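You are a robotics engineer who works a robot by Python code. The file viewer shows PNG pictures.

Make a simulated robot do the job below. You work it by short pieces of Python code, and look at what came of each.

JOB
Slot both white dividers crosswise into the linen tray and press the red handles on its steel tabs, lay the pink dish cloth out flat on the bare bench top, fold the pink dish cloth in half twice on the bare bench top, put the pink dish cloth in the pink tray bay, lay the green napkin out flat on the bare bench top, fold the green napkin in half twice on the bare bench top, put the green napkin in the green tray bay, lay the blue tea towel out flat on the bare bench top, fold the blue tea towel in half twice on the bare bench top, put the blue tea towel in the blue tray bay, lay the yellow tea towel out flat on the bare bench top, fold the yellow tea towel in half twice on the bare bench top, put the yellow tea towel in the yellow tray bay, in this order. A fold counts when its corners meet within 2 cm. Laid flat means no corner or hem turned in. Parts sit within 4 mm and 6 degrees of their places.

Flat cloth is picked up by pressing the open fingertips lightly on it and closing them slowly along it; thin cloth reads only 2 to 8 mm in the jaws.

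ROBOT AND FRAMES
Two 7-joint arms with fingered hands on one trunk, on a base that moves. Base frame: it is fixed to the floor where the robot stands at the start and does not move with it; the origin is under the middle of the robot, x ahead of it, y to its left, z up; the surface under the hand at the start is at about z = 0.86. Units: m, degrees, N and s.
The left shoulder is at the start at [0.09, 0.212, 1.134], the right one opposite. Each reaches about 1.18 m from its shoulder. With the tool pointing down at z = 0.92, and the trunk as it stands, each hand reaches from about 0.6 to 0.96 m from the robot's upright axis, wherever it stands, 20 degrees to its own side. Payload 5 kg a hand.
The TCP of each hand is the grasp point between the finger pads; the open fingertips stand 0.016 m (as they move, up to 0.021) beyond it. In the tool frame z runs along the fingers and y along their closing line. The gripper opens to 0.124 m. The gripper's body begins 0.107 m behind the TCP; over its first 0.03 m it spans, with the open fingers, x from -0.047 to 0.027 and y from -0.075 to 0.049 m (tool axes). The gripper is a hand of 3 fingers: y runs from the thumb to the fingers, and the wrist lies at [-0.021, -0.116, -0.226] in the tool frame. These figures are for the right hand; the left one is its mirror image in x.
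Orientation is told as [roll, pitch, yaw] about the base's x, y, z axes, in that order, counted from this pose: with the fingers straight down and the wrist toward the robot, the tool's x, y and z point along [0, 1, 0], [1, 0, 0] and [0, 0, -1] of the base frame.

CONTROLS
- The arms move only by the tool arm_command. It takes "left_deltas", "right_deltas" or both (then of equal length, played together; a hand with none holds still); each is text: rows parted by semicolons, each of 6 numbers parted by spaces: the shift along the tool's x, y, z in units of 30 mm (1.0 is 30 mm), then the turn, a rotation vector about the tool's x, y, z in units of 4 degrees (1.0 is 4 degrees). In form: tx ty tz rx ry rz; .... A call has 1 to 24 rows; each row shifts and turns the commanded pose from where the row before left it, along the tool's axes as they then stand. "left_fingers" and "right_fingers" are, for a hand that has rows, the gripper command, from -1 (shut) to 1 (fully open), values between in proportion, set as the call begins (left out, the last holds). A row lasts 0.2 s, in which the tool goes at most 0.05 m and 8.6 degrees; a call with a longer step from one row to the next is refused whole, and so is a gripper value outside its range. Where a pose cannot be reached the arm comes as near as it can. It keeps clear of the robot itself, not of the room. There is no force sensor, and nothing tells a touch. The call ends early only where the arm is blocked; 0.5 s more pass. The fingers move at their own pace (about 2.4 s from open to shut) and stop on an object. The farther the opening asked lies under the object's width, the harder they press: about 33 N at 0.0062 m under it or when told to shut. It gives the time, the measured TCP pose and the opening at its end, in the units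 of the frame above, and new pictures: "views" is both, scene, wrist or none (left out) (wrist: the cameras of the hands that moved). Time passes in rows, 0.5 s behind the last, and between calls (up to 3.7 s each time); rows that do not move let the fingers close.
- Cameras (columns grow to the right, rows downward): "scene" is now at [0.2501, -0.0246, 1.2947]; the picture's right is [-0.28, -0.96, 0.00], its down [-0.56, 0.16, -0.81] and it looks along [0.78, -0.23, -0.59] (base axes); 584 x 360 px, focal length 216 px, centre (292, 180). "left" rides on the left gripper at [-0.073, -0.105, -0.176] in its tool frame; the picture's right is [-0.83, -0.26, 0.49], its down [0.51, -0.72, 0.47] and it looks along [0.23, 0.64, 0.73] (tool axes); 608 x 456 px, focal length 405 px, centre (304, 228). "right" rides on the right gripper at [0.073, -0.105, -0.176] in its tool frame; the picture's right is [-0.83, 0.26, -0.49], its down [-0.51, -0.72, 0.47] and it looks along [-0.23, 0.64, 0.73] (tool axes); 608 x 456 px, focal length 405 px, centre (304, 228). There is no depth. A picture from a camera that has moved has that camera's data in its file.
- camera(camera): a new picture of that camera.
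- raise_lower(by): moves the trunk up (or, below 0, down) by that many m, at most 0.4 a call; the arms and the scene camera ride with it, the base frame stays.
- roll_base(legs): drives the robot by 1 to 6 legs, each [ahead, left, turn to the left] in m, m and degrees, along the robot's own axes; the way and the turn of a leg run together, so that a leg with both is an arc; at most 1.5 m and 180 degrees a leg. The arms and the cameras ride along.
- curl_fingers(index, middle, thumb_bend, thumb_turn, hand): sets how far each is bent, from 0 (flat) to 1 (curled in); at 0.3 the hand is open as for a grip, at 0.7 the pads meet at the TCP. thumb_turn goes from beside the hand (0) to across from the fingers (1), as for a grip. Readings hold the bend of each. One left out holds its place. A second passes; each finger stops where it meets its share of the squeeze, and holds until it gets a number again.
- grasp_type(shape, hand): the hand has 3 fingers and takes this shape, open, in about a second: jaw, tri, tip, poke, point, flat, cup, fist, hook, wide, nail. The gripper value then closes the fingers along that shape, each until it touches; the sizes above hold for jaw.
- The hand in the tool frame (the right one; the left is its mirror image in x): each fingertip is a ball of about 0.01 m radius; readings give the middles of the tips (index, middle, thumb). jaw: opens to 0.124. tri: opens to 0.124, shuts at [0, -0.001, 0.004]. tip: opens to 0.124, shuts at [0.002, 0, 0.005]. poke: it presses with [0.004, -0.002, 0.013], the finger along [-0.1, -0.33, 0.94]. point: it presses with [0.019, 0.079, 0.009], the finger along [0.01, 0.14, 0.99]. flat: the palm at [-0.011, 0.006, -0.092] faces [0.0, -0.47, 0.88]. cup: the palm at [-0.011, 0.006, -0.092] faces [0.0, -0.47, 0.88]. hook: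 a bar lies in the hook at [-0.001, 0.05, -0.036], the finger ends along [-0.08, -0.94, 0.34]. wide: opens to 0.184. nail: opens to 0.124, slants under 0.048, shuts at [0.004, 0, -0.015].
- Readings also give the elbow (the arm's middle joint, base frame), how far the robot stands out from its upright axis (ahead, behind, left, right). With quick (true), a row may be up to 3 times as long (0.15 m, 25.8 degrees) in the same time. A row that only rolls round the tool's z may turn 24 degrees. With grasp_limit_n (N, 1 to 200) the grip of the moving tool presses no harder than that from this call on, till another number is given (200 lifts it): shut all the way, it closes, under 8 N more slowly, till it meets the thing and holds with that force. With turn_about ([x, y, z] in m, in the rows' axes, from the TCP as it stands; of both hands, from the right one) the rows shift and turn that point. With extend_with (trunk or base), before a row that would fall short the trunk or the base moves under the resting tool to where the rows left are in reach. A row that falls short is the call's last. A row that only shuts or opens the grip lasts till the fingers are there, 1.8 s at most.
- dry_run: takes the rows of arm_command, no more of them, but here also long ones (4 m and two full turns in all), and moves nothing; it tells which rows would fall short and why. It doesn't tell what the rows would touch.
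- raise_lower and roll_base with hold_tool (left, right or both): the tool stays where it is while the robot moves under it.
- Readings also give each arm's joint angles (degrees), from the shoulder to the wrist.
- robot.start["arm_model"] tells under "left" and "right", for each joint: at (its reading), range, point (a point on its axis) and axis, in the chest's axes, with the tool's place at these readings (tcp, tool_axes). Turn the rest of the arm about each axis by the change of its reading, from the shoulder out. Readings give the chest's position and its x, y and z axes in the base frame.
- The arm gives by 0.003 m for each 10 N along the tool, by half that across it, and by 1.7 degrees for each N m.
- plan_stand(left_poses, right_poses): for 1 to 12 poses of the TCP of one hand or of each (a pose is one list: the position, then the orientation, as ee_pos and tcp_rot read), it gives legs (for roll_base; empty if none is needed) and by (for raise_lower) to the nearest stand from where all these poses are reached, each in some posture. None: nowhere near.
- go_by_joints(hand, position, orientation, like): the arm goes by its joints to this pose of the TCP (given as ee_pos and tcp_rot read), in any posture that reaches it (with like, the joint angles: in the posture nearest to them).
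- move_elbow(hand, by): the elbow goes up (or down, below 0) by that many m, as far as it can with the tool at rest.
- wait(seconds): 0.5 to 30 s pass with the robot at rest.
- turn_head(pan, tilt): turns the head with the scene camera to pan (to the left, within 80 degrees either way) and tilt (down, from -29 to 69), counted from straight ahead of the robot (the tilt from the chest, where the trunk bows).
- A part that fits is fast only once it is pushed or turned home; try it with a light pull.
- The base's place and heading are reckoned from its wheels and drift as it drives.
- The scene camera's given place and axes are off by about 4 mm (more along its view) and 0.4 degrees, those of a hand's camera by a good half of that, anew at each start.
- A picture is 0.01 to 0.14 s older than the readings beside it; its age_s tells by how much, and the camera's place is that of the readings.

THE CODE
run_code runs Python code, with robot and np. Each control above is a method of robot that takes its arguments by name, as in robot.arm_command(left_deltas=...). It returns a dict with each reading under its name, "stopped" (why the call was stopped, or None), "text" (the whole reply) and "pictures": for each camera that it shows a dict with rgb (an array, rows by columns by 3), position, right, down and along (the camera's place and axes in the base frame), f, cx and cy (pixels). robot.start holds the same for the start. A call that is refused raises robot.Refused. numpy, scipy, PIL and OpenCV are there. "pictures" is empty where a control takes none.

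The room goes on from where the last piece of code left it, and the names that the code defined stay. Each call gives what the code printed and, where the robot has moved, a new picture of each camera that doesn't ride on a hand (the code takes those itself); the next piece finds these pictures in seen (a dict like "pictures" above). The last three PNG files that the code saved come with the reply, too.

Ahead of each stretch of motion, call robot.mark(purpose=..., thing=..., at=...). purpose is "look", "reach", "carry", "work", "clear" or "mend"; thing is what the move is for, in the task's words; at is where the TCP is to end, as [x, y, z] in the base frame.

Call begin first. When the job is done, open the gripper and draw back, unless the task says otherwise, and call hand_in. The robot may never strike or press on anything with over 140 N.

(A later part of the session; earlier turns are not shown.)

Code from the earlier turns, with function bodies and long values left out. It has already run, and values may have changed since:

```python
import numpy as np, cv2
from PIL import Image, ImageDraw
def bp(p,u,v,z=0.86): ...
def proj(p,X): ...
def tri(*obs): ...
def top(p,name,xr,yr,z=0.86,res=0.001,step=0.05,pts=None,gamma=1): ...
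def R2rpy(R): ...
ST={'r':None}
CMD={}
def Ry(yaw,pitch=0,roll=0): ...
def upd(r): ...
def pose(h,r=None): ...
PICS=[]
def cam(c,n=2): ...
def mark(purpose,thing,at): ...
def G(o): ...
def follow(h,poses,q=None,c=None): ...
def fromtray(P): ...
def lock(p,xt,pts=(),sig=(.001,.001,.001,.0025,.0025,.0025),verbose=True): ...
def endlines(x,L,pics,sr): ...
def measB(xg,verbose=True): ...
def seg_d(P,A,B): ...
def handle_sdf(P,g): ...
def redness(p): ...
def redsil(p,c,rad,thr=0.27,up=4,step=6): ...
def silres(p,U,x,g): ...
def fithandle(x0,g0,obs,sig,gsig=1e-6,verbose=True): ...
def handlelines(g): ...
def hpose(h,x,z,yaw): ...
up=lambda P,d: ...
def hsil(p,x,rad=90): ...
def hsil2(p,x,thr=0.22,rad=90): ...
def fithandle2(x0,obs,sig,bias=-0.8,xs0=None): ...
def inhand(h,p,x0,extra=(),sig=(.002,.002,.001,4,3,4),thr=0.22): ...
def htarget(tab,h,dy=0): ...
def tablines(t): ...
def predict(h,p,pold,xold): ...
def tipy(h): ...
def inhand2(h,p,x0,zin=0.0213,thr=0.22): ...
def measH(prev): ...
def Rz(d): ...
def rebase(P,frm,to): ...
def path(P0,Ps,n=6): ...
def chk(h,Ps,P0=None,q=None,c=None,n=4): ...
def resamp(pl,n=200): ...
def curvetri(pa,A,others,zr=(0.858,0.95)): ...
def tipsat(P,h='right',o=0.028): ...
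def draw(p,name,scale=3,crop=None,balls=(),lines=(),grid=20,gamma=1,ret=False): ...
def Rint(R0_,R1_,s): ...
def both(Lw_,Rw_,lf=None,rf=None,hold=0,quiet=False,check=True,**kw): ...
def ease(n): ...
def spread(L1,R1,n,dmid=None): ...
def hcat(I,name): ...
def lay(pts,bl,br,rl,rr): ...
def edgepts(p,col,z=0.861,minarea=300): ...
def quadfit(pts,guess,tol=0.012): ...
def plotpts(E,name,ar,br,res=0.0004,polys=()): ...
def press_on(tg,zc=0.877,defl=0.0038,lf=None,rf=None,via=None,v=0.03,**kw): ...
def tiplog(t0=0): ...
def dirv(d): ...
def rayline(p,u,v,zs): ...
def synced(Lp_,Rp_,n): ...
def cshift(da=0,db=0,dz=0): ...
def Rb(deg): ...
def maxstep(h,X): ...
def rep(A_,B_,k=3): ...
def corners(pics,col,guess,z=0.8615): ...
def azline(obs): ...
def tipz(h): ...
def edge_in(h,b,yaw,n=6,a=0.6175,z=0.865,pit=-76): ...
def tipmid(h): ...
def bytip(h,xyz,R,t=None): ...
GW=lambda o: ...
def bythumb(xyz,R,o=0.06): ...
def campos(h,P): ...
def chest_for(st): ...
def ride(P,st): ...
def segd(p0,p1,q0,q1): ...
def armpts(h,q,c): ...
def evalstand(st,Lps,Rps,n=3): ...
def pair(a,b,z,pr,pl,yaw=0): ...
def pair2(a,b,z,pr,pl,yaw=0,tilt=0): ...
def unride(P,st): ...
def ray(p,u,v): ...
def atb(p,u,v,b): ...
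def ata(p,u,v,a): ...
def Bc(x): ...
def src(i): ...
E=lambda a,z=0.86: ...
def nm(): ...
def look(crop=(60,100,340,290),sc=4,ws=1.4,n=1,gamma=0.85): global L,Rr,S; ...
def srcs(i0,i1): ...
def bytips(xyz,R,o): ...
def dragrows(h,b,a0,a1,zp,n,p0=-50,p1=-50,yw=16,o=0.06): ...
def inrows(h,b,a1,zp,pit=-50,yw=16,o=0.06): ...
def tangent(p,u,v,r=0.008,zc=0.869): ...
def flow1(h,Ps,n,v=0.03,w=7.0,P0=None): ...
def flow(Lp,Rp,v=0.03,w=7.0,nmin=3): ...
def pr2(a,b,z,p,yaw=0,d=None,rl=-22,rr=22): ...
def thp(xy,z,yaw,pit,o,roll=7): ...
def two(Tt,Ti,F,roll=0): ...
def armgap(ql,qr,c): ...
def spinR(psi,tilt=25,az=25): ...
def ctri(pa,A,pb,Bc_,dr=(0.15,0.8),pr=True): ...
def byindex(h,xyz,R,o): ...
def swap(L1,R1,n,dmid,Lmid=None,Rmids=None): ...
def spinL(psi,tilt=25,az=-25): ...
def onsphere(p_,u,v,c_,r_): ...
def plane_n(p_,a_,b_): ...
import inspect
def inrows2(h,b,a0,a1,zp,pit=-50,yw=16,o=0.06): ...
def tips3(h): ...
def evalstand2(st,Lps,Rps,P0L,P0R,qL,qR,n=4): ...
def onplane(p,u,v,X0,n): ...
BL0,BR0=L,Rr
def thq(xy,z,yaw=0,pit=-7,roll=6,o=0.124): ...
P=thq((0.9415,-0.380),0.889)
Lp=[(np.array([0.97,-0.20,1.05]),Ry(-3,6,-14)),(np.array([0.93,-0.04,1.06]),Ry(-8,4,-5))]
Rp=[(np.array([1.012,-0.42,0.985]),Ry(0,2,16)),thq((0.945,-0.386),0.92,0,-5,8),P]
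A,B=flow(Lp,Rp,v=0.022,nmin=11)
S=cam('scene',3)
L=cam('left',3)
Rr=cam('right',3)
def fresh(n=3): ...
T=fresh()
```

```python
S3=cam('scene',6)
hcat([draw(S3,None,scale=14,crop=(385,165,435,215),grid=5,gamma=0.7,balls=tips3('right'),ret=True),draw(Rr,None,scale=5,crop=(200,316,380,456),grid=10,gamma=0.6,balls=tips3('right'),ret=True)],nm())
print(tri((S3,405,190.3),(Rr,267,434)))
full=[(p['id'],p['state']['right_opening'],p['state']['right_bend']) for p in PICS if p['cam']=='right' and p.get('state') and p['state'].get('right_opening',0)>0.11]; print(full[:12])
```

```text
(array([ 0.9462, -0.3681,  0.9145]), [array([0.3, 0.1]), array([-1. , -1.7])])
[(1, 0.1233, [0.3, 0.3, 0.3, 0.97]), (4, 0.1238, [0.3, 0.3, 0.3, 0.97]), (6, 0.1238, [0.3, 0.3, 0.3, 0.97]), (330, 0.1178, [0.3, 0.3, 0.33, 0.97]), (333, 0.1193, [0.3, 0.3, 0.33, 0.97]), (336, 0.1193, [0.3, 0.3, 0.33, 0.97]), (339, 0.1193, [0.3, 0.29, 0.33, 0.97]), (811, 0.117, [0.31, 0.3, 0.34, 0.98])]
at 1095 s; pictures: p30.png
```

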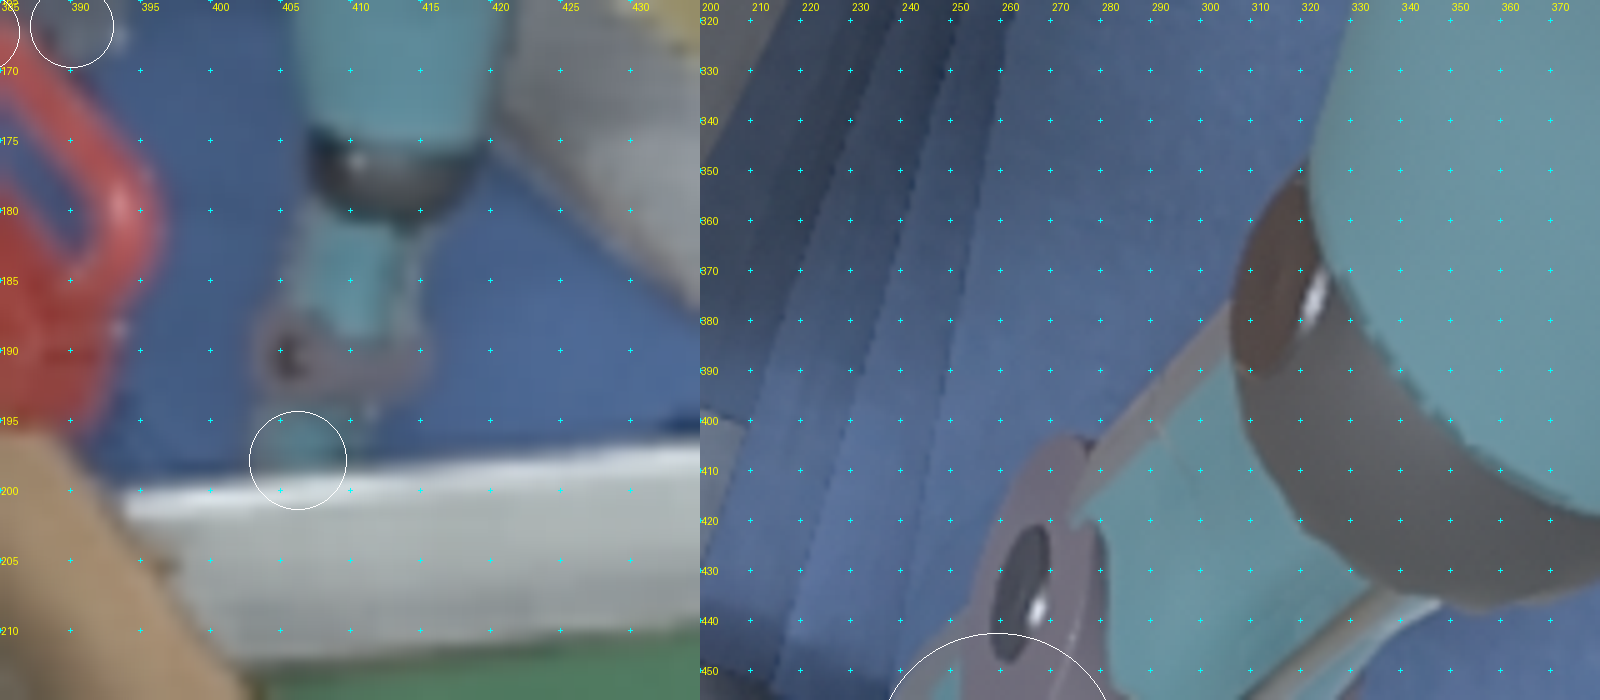

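```python
c0=np.array([0.9405,-0.3830]); dv=np.array([0.011,0.019])
B=[thq(c0,z) for z in (0.882,0.8752,0.8752)]
r=both(None,B,quiet=True); print(np.round(tipz('right'),4).tolist(),np.round((pose('right')[0]-CMD['right'][0])*1000,1))
B=[thq(c0+dv*s,0.8752,yaw=-2*s) for s in ease(5)]
r=both(None,B,quiet=True); print(np.round(tipz('right'),4).tolist(),np.round((pose('right')[0]-CMD['right'][0])*1000,1))
B=[thq(c0+dv,0.882,yaw=-2),thq(c0+dv+[-0.003,-0.006],0.893,yaw=-2,pit=-6),thq(c0+dv+[-0.006,-0.014],0.903,yaw=-2,pit=-5)]
r=both(None,B,quiet=True)
Rr=cam('right',4); L=cam('left',3)
hcat([draw(Rr,None,scale=4,crop=(130,230,380,456),grid=10,gamma=0.6,ret=True),draw(L,None,scale=5,crop=(470,0,608,130),grid=10,gamma=0.6,ret=True)],nm())
```

```text
[[1.0828, -0.3713, 0.8918], [1.0858, -0.3969, 0.8898], [0.9429, -0.3801, 0.8771]] [1.5 2.6 0.9]
[[1.0926, -0.3571, 0.8915], [1.0949, -0.3827, 0.8895], [0.9545, -0.3612, 0.8776]] [0.1 2.1 0.8]
at 1101 s; pictures: scene, p31.png
```

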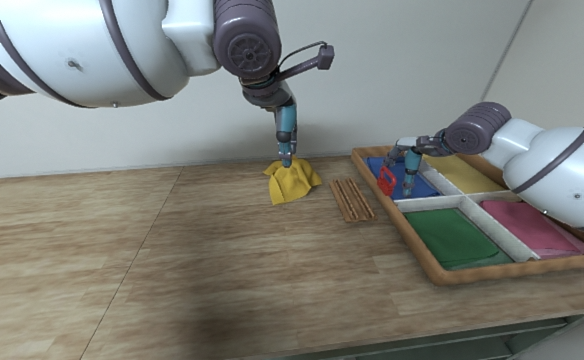

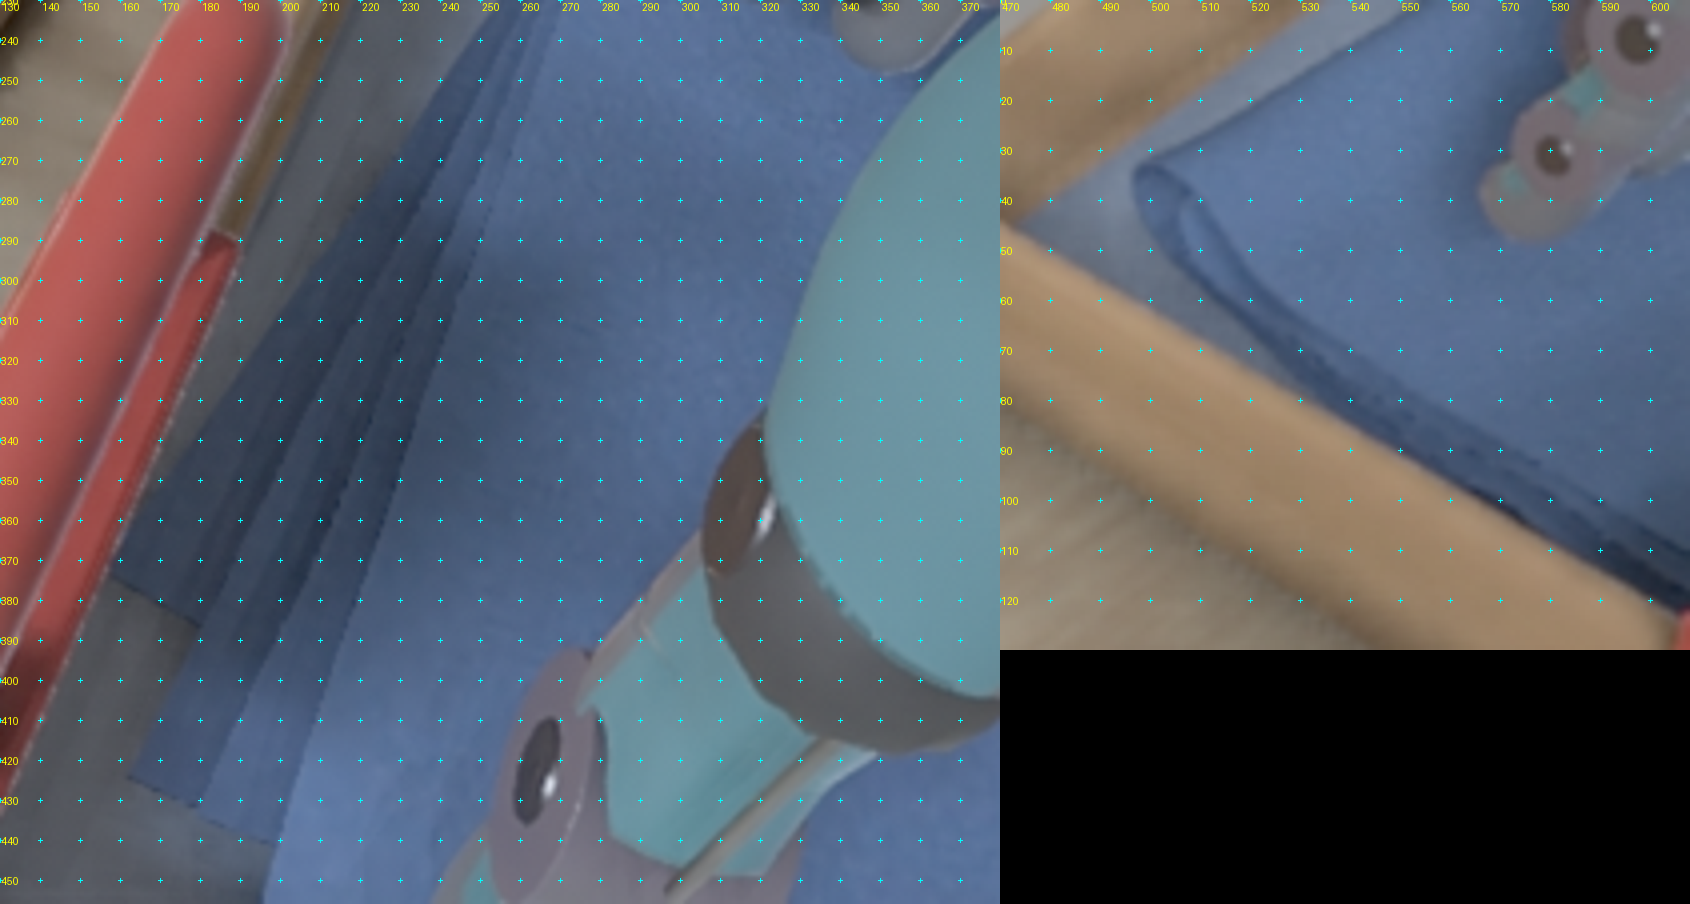

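```python
for k,(u,v) in {'l4':(157,374),'l3':(161.5,424),'l2':(179,433),'l1 edge':(196,455),'l1 edge2':(229,350),'l4 edge':(222,280)}.items(): print(k,np.round(bp(Rr,u,v,0.867),4))
S=cam('scene',4)
hcat([draw(Rr,None,scale=1.9,grid=40,gamma=0.6,ret=True),draw(S,None,scale=7,crop=(350,130,460,220),grid=10,gamma=0.7,ret=True)],nm())
```

```text
l4 [ 0.9791 -0.3226  0.867 ]
l3 [ 0.9586 -0.3346  0.867 ]
l2 [ 0.9575 -0.3438  0.867 ]
l1 edge [ 0.9513 -0.355   0.867 ]
l1 edge2 [ 1.0051 -0.3529  0.867 ]
l4 edge [ 1.0457 -0.3338  0.867 ]
at 1101 s; pictures: p32.png
```

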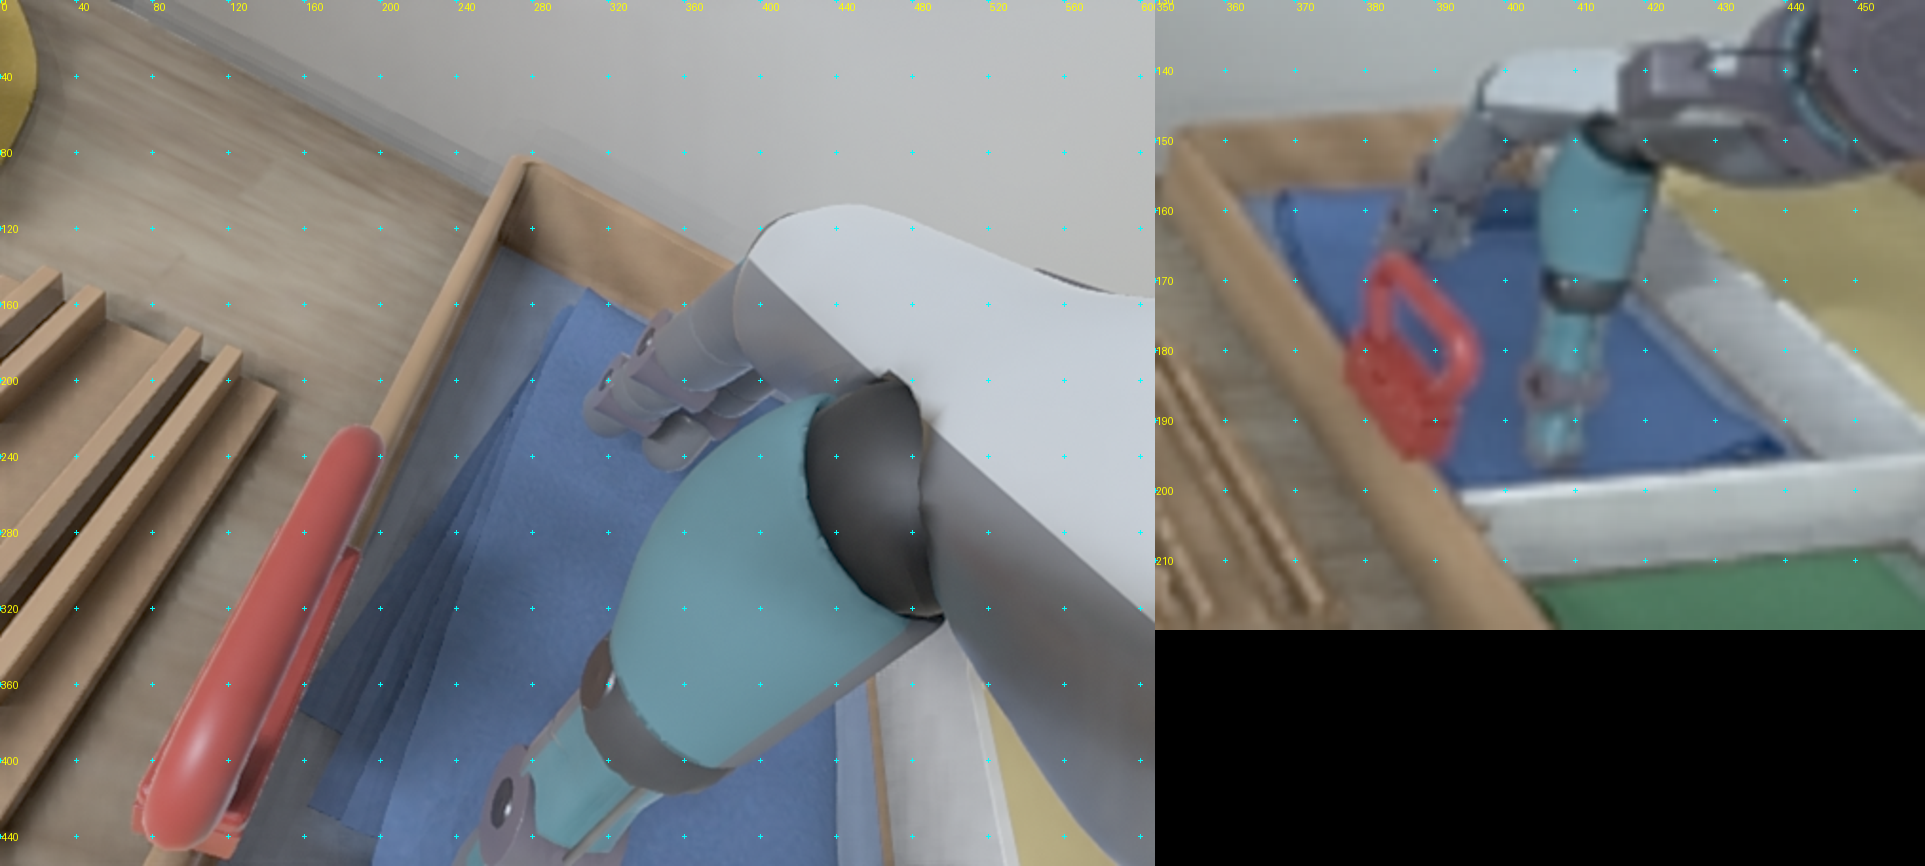

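```python
ids=[]
for p in PICS:
    if p['cam']=='right' and p.get('state') and 690<p['state']['clock']<830:
        X=np.array([0.752,-0.352,0.868]); d=(X-p['position'])@p['along']
        if d>0.05:
            u,v=np.array(proj(p,X)).ravel()[:2]
            if 0<u<608 and 0<v<456: ids.append((p['id'],round(p['state']['clock']),int(u),int(v),round(float(d),2)))
print(ids)
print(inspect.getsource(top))
```

```text
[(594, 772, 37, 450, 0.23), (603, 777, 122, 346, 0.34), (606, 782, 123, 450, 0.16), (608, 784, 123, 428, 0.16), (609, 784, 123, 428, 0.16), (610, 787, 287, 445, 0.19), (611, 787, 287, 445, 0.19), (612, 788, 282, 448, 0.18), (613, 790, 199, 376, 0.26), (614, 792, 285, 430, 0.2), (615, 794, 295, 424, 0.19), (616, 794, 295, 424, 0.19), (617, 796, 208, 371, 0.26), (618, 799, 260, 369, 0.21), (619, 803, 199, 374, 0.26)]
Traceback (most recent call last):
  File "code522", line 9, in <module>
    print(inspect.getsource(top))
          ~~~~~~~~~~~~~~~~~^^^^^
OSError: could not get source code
at 1101 s; pictures: none, as the robot has not moved
```

```python
import cv2
def ortho(p,a0,a1,b0,b1,z,res=0.0003,gamma=0.55,step=0.01,label=''):
    aa=np.arange(a1,a0,-res); bb_=np.arange(b1,b0,-res)
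    Bm,Am=np.meshgrid(bb_,aa); X=np.stack([Am,Bm,np.full_like(Am,z)],-1)-p['position']
    d=X@p['along']; u=p['cx']+p['f']*(X@p['right'])/d-0.5; v=p['cy']+p['f']*(X@p['down'])/d-0.5
    im=cv2.remap(np.asarray(p['rgb'],np.float32),u.astype(np.float32),v.astype(np.float32),cv2.INTER_CUBIC)
    I=Image.fromarray((255*(im.clip(0,255)/255)**gamma).astype(np.uint8)); dr=ImageDraw.Draw(I)
    for a in np.arange(np.ceil(a0/step)*step,a1,step):
        dr.text((1,(a1-a)/res-5),'%.2f'%a,fill=(255,255,0))
        for b in np.arange(np.ceil(b0/step)*step,b1,step):
            x,y=(b1-b)/res,(a1-a)/res; dr.line([x-1.5,y,x+1.5,y],fill=(0,255,255)); dr.line([x,y-1.5,x,y+1.5],fill=(0,255,255))
    for b in np.arange(np.ceil(b0/step)*step,b1,step)[::2]: dr.text(((b1-b)/res-14,1),'%.2f'%b,fill=(255,255,0))
    dr.text((40,20),label,fill=(255,255,255))
    return I
hcat([ortho(PICS[i],0.715,0.86,-0.43,-0.32,0.868,label=str(i)) for i in (603,613,617,619)],nm())
```

```text
at 1101 s; pictures: p33.png
```

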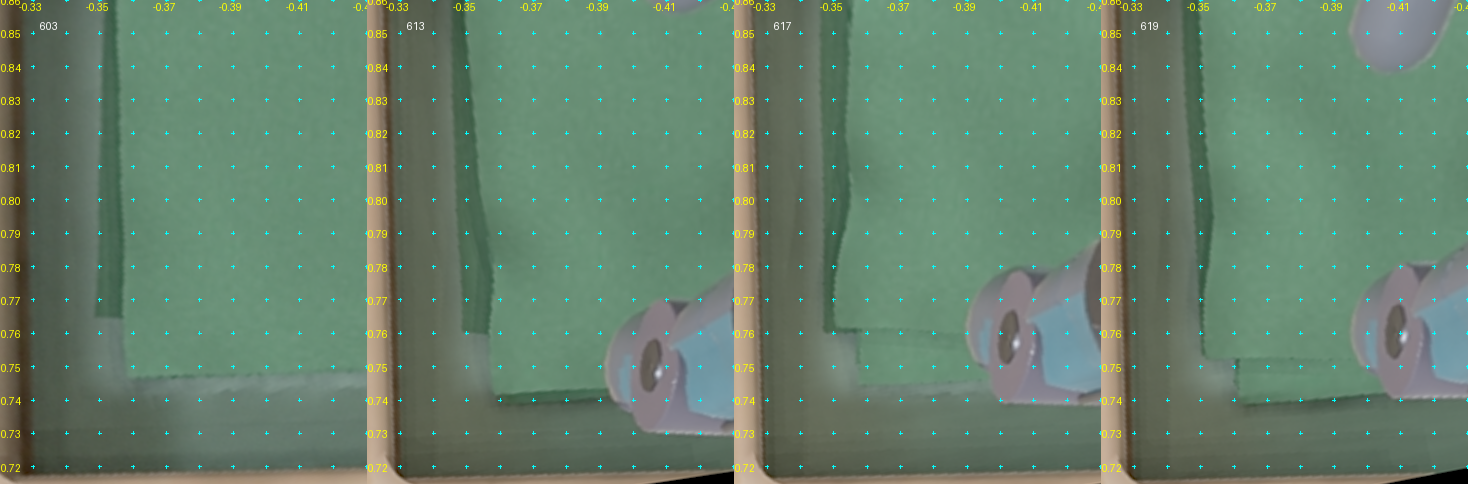

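```python
r=upd(robot.grasp_type(shape='tip',hand='right'))
print(r['right_opening'],r['right_bend'],r['right_fingertips']); print(np.round(tipz('right'),4).tolist())
Rr=cam('right',3); S=cam('scene',3)
hcat([draw(Rr,None,scale=1.9,grid=40,gamma=0.6,balls=tips3('right'),ret=True),draw(S,None,scale=7,crop=(350,130,460,220),grid=10,gamma=0.7,ret=True)],nm())
```

```text
0.1145 [0.32, 0.9, 0.34, 0.98] [[0.0004, 0.0678, 0.0039], [-0.013, -0.0036, -0.0507], [0.0, -0.0721, 0.0021]]
[[1.0873, -0.3812, 0.9124], [1.011, -0.398, 0.9588], [0.9478, -0.3772, 0.9019]]
at 1105 s; pictures: scene, p34.png
```

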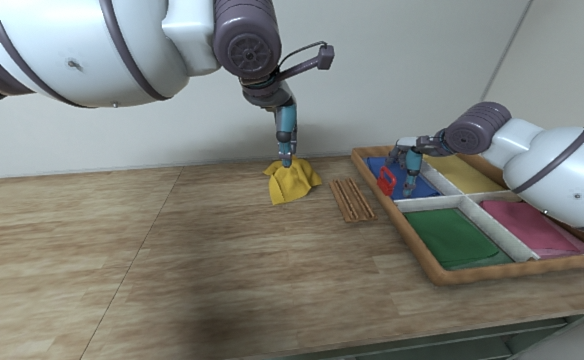

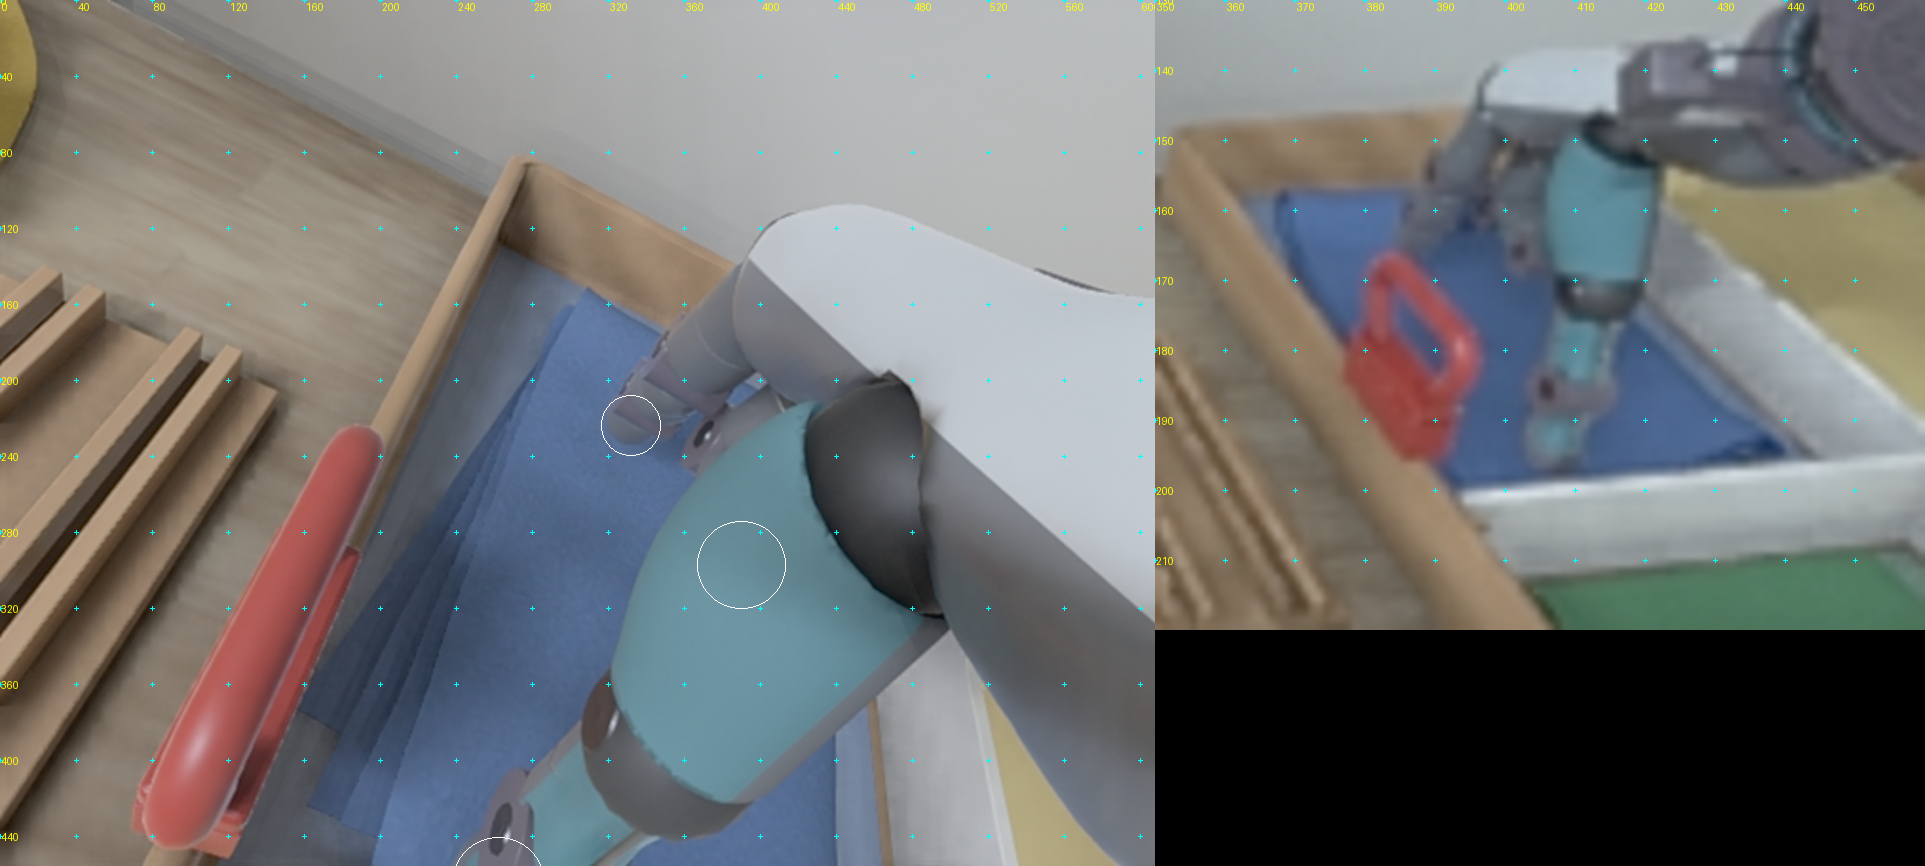

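```python
Rr=cam('right',6)
hcat([ortho(Rr,0.93,1.10,-0.40,-0.305,0.867,res=0.0002,gamma=0.6),ortho(BL0,0.92,1.09,-0.42,-0.315,0.867,res=0.0002,gamma=0.6)],nm())
```

```text
at 1109 s; pictures: p35.png
```

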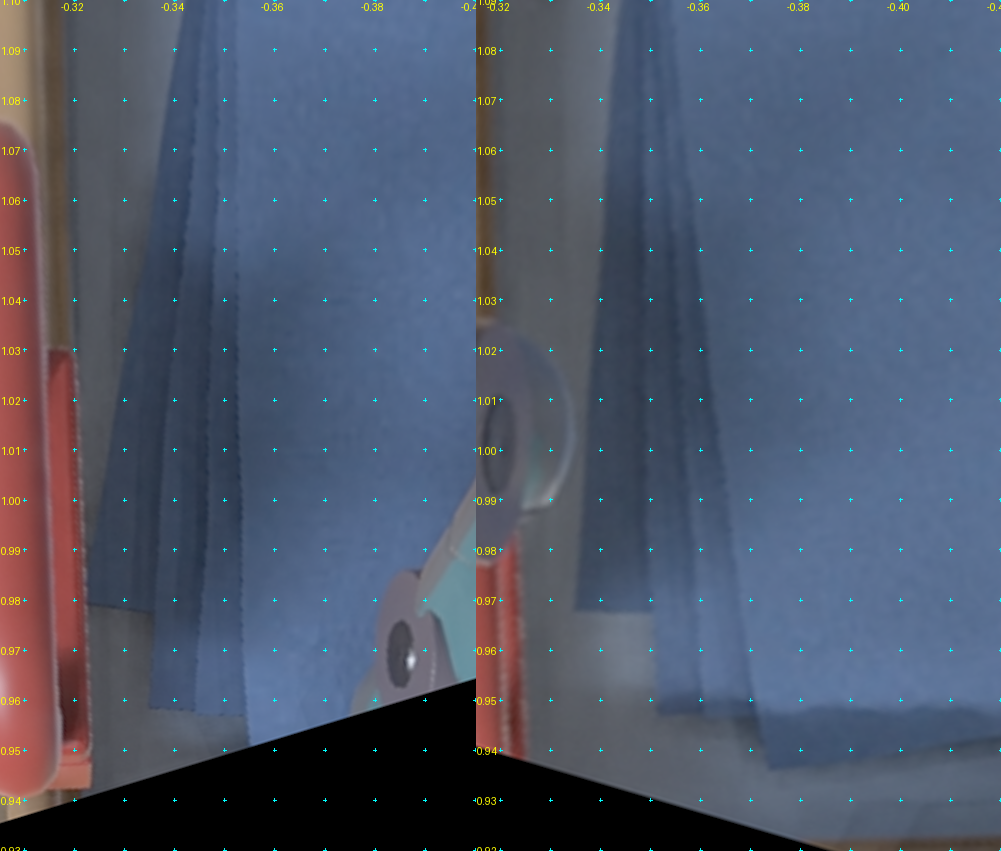

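```python
def two(pt,pi,zt,zi,roll,Tt,Ti):
    """pose that puts the thumb tip Tt and index tip Ti (tool frame) on the line pt->pi"""
    from scipy.optimize import least_squares
    X=np.array([pt[0],pt[1],zt]); Y=np.array([pi[0],pi[1],zi]); d=(Y-X)/np.linalg.norm(Y-X); t=np.array(Ti)-np.array(Tt); t=t/np.linalg.norm(t)
    s=least_squares(lambda x:Ry(x[0],x[1],roll)@t-d,[np.degrees(np.arctan2(d[1],d[0])),0]).x; R=Ry(s[0],s[1],roll)
    return ((X+Y)/2-R@((np.array(Tt)+np.array(Ti))/2),R)
o=0.062; pt=np.array([0.9485,-0.362]); pi_=np.array([1.025,-0.329])
Tt=[0,-0.011-o/2,0.004]; Ti=[0.001,0.010+o/2,0.006]
off=np.array([-0.001,-0.0025,0])
P=two(pt,pi_,0.888,0.888,20,Tt,Ti); P=(P[0]+off,P[1]); print(np.round(P[0],4),np.round(R2rpy(P[1]),1))
_,B=flow(None,[(P[0]+[0.008,-0.014,0.014],Ry(16,-2,17)),P],v=0.012,w=5); rep(None,B,20)
print(min(x[2][1] for x in follow('right',B)), np.round(campos('right',P),3))
mark('mend','blue tea towel',P[0]-[0,0,0.012])
r=both(None,B,rf=G(o),hold=1)
print(r['right_opening'],r['right_bend'],r['right_fingertips']); print(np.round(tipz('right'),4).tolist())
Rr=cam('right',4); S=cam('scene',3)
hcat([draw(Rr,None,scale=1.9,grid=40,gamma=0.6,balls=tips3('right'),ret=True),draw(S,None,scale=7,crop=(350,130,460,220),grid=10,gamma=0.7,ret=True)],nm())
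```

```text
[ 0.987  -0.3499  0.8925] [20.  -1.1 22.2]
right step (np.float64(0.008), np.float64(4.3)) [[99, 58, -59, 104, 62, -64, 37], [96, 57, -56, 95, 93, -62, 5]] e 0.0002
-0.6320135168537079 [ 0.883 -0.383  1.081]
t 1111.8 stopped: None base [ 0.251   0.0215 -9.6   ] chest z 1.1454
  left [ 0.9288 -0.0378  1.0597] [-5.   4.1 -7.8] open 0.0411 elb [0.78 0.46 1.25] q [143  43 -92 120  76 -82  82] err [-1.2  2.2 -0.3]
  right [ 0.9875 -0.3471  0.8908] [20.3 -1.2 22. ] open 0.0627 elb [ 0.5  -0.62  1.02] q [ 96  57 -56  96  93 -62   5] err [ 0.5  2.7 -1.7]
0.0627 [0.49, 0.93, 0.5, 1.0] [[0.0003, 0.0408, 0.0046], [-0.0125, -0.0045, -0.0567], [0.0001, -0.042, 0.0039]]
[[1.0247, -0.3301, 0.8874], [0.9941, -0.3783, 0.9395], [0.9481, -0.3615, 0.8863]]
at 1112 s; pictures: scene, p36.png
```

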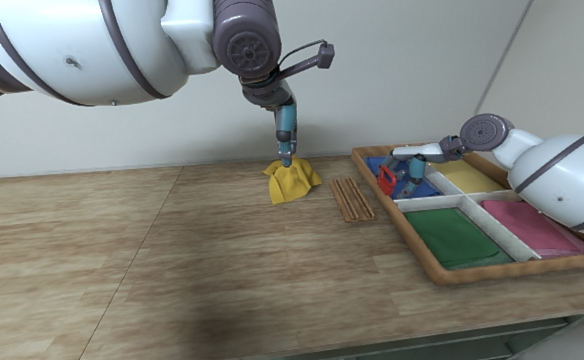

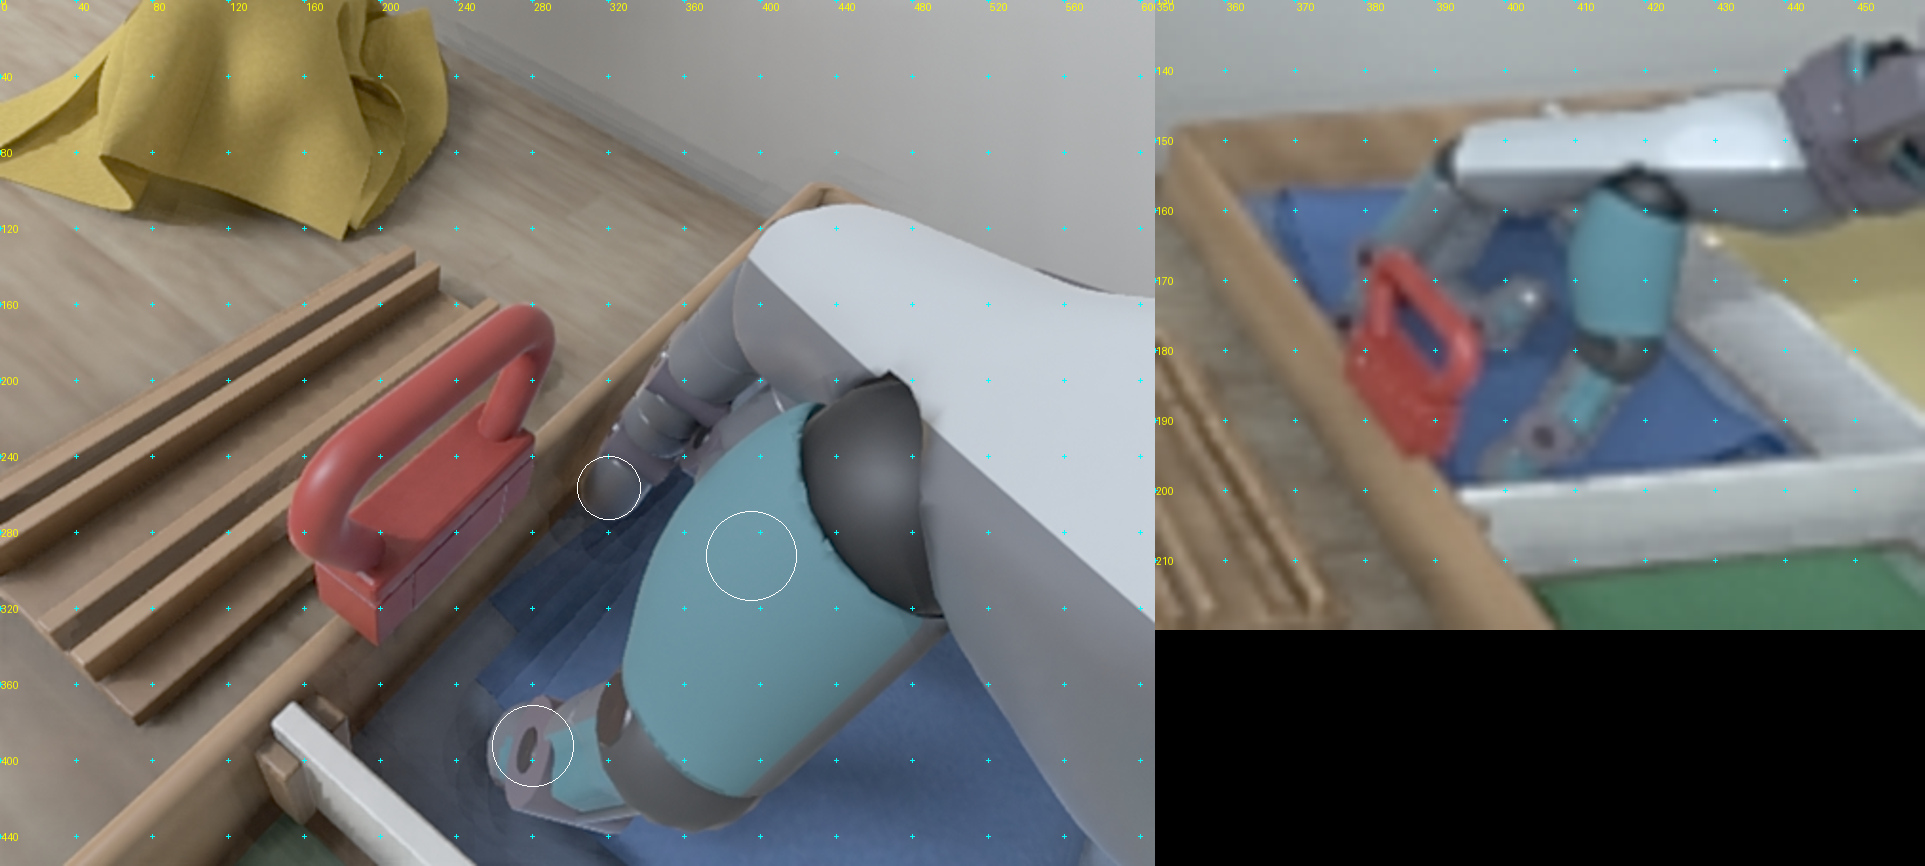

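```python
I=ortho(Rr,0.92,1.06,-0.42,-0.305,0.867,res=0.00018,gamma=0.6); d=ImageDraw.Draw(I)
for t in (tipz('right')[0],tipz('right')[2]):
    x,y=(-0.305-t[1])/0.00018,(1.06-t[0])/0.00018; d.ellipse([x-6,y-6,x+6,y+6],outline=(255,0,0))
I.save(nm())
```

```text
at 1112 s; pictures: p37.png
```

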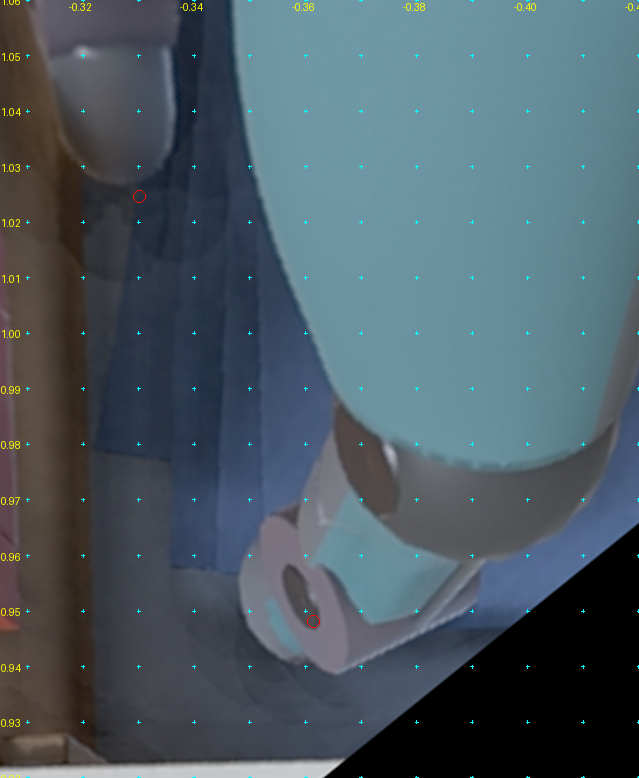

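```python
p,R=CMD['right']; e=R2rpy(R); R2=Ry(e[2],e[1]+0.7,e[0])
B=[(p+[-0.0008,0,-0.006],R2),(p+[-0.0008,0,-0.0122],R2),(p+[-0.0008,0,-0.0122],R2)]
r=both(None,B,quiet=True); print(np.round(tipz('right'),4).tolist(),np.round((pose('right')[0]-CMD['right'][0])*1000,1),r['right_bend'])
R1=cam('right',2)
r=both(None,[CMD['right']]*4,rf=G(0.036),quiet=True,grasp_limit_n=20); print(np.round(tipz('right'),4).tolist(),np.round((pose('right')[0]-CMD['right'][0])*1000,1),r['right_bend'],r['right_opening'])
Rr=cam('right',4)
hcat([draw(R1,None,scale=3.5,crop=(200,200,420,456),grid=20,gamma=0.6,ret=True),draw(Rr,None,scale=3.5,crop=(200,200,420,456),grid=20,gamma=0.6,ret=True)],nm())
```

```text
[[1.0229, -0.3312, 0.8782], [0.9931, -0.3789, 0.9312], [0.9459, -0.3615, 0.8788]] [-0.4  1.6  2. ] [0.49, 0.93, 0.5, 1.0]
[[0.9938, -0.3412, 0.8812], [0.9947, -0.3798, 0.9321], [0.9727, -0.3512, 0.8801]] [ 0.5  1.9 -0.7] [0.71, 0.95, 0.62, 1.0] 0.0303
at 1115 s; pictures: scene, p38.png
```

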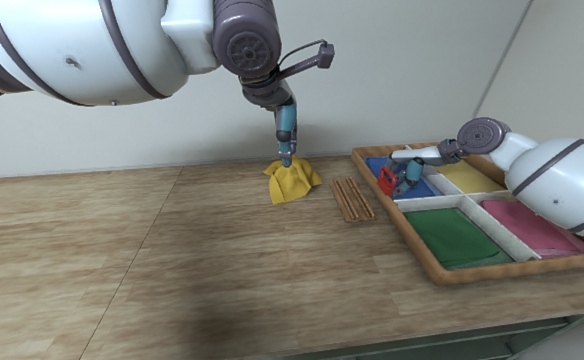

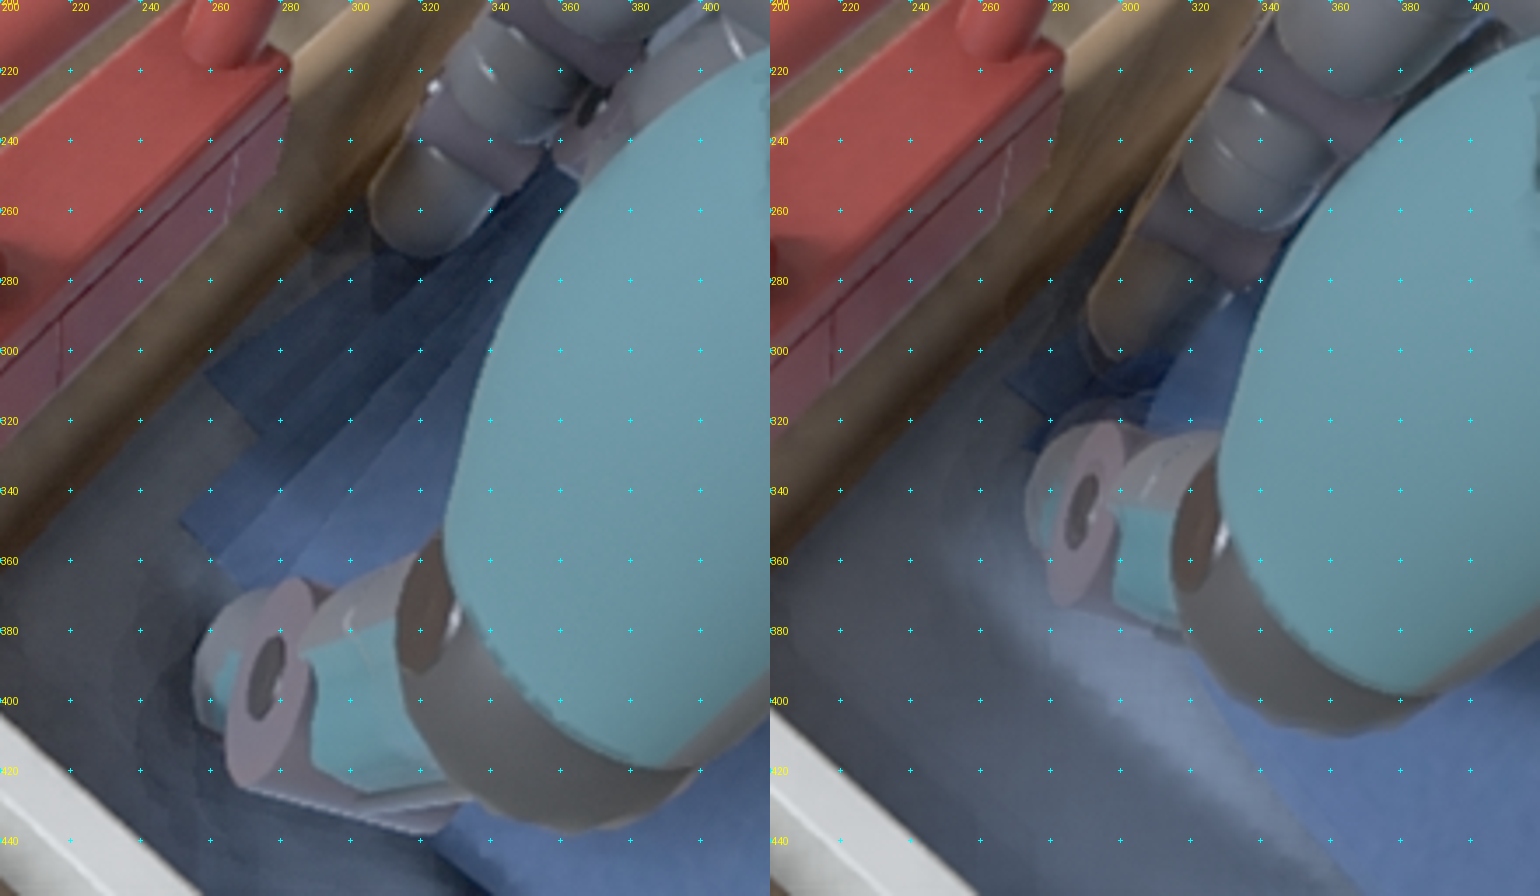

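```python
p,R=CMD['right']
r=both(None,[(p+[0,0,0.004],R),(p+[0,0,0.007],R)],quiet=True)
B=[(p+[0,-0.001,0.010],R),(p+[0,-0.003,0.016],R),(p+[-0.002,-0.008,0.028],Ry(19,0,19)),(p+[-0.006,-0.018,0.044],Ry(14,1,17)),(p+[-0.010,-0.030,0.058],Ry(9,2,15)),(p+[-0.012,-0.038,0.066],Ry(5,3,14))]
r=both(None,B,rf=G(0.062),hold=1)
print(r['right_opening'],r['right_bend'],r['right_fingertips'])
Rr=cam('right',6); L=cam('left',3)
hcat([draw(Rr,None,scale=1.9,grid=40,gamma=0.6,ret=True),ortho(Rr,0.93,1.10,-0.42,-0.305,0.867,res=0.0002,gamma=0.6)],nm())
```

```text
t 1117.7 stopped: None base [ 0.251   0.0215 -9.6   ] chest z 1.144
  left [ 0.9287 -0.0375  1.0597] [-5.   4.1 -7.8] open 0.0411 elb [0.78 0.45 1.26] q [143  43 -92 120  76 -83  82] err [-1.3  2.5 -0.3]
  right [ 0.9733 -0.3871  0.9449] [13.9  2.9  4.8] open 0.0596 elb [ 0.48 -0.64  1.06] q [103  61 -58 102  80 -68  28] err [-0.8  0.8 -1.4]
0.0596 [0.49, 0.93, 0.51, 1.0] [[0.0001, 0.04, 0.0055], [-0.0134, -0.0037, -0.0571], [0.0, -0.0405, 0.0031]]
at 1118 s; pictures: scene, p39.png
```

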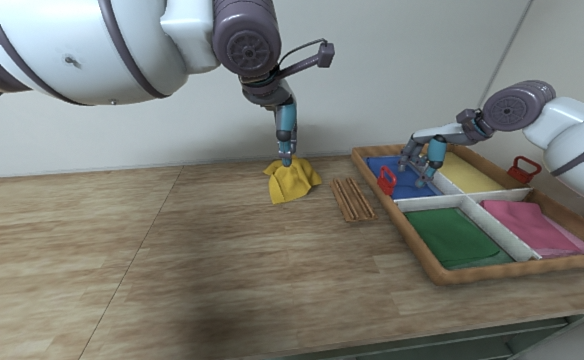

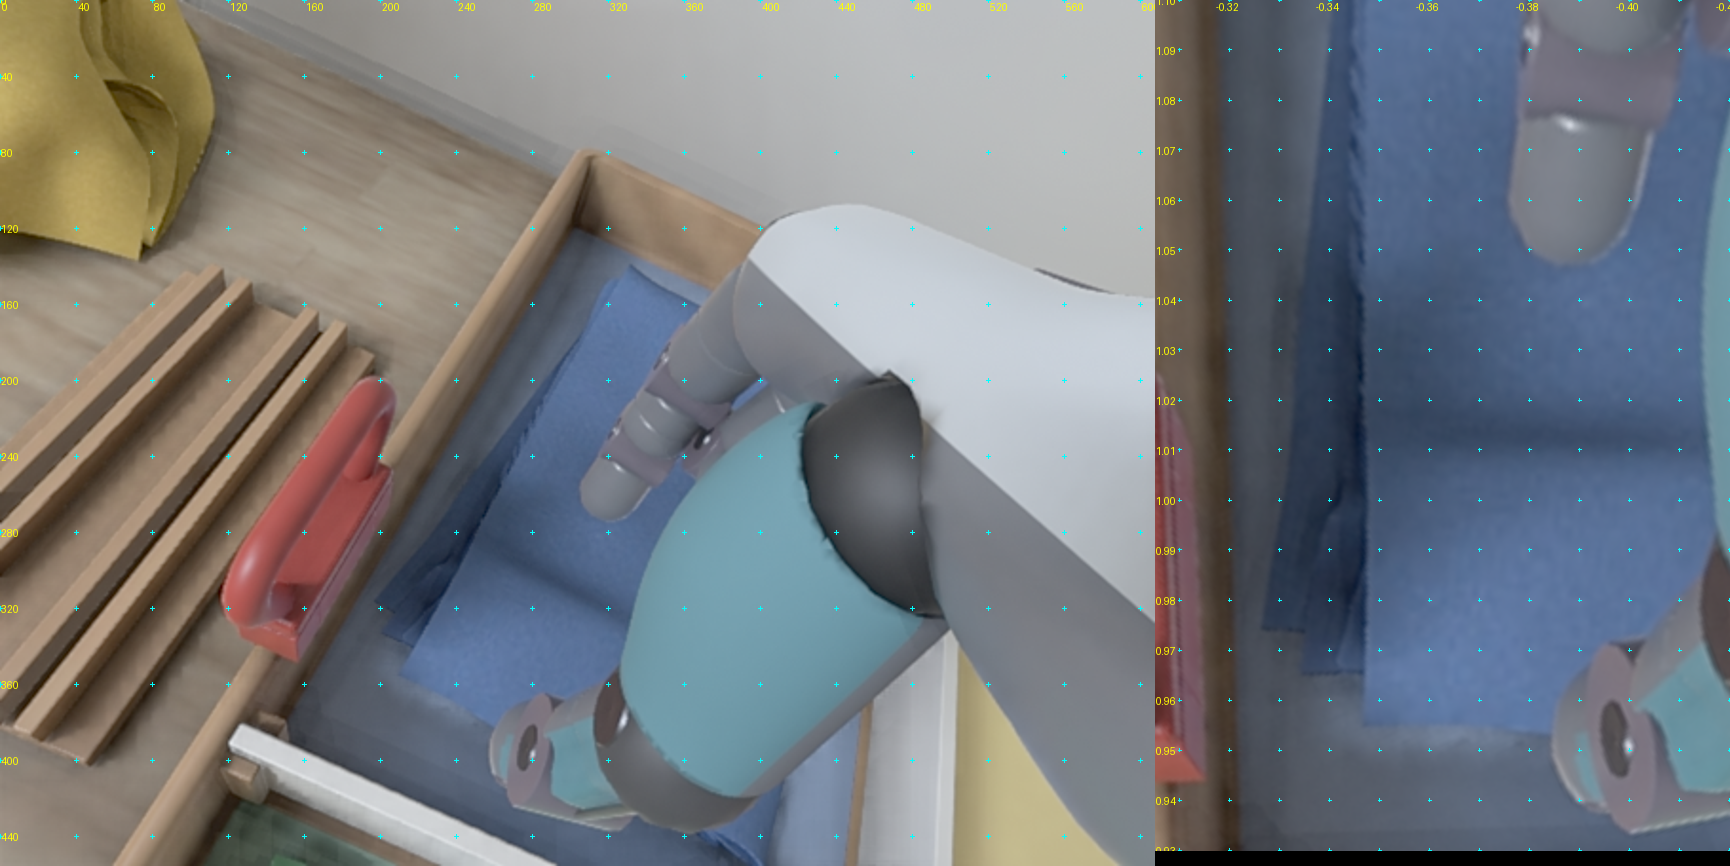

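```python
Tt=[0,-0.0412,0.0035]; Ti=[0.0002,0.0404,0.005]
pt=np.array([1.022,-0.3325]); pi_=np.array([1.1005,-0.3555])
off=np.array([0.0,-0.002,0.001])
P=two(pt,pi_,0.890,0.893,21,Tt,Ti); P=(P[0]+off,P[1]); print(np.round(P[0],4),np.round(R2rpy(P[1]),1))
_,B=flow(None,[(P[0]+[-0.03,-0.022,0.03],Ry(-8,-1,18)),P],v=0.018,w=5); rep(None,B,20)
print(np.round(campos('right',P),3),np.round(campos('left',CMD['left']),3))
mark('mend','blue tea towel',P[0]-[0,0,0.014])
r=both(None,B,hold=1)
print(r['right_opening'],r['right_bend'],r['right_fingertips']); print(np.round(tipz('right'),4).tolist())
Rr=cam('right',4); L=cam('left',3)
I=ortho(Rr,0.98,1.16,-0.41,-0.305,0.868,res=0.00022,gamma=0.6); d=ImageDraw.Draw(I)
for t in (tipz('right')[0],tipz('right')[2]):
    x,y=(-0.305-t[1])/0.00022,(1.16-t[0])/0.00022; d.ellipse([x-6,y-6,x+6,y+6],outline=(255,0,0))
hcat([draw(Rr,None,scale=1.8,grid=40,gamma=0.6,balls=tips3('right'),ret=True),I],nm())
```

```text
[ 1.061  -0.3476  0.8964] [ 21.   -3.  -16.8]
right step (np.float64(0.015), np.float64(3.5)) [[103, 60, -58, 102, 79, -68, 30], [98, 54, -60, 101, 57, -61, 59]] e 0.0001
[ 0.952 -0.309  1.081] [ 0.831 -0.084  1.249]
t 1119.9 stopped: None base [ 0.251   0.0215 -9.6   ] chest z 1.1443
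  left [ 0.929  -0.0376  1.0596] [-5.   4.1 -7.8] open 0.0411 elb [0.78 0.45 1.25] q [143  43 -92 120  76 -83  82] err [-1.   2.4 -0.4]
  right [ 1.0623 -0.3462  0.8944] [ 21.2  -2.7 -16.8] open 0.0596 elb [ 0.53 -0.61  1.02] q [ 98  54 -60 101  57 -61  59] err [ 1.3  1.4 -2. ]
0.0596 [0.49, 0.93, 0.51, 1.0] [[0.0001, 0.04, 0.0055], [-0.0134, -0.0037, -0.0571], [0.0, -0.0405, 0.0031]]
[[1.1014, -0.3558, 0.8912], [1.047, -0.3762, 0.9426], [1.024, -0.3334, 0.8896]]
at 1120 s; pictures: scene, p0.png
```

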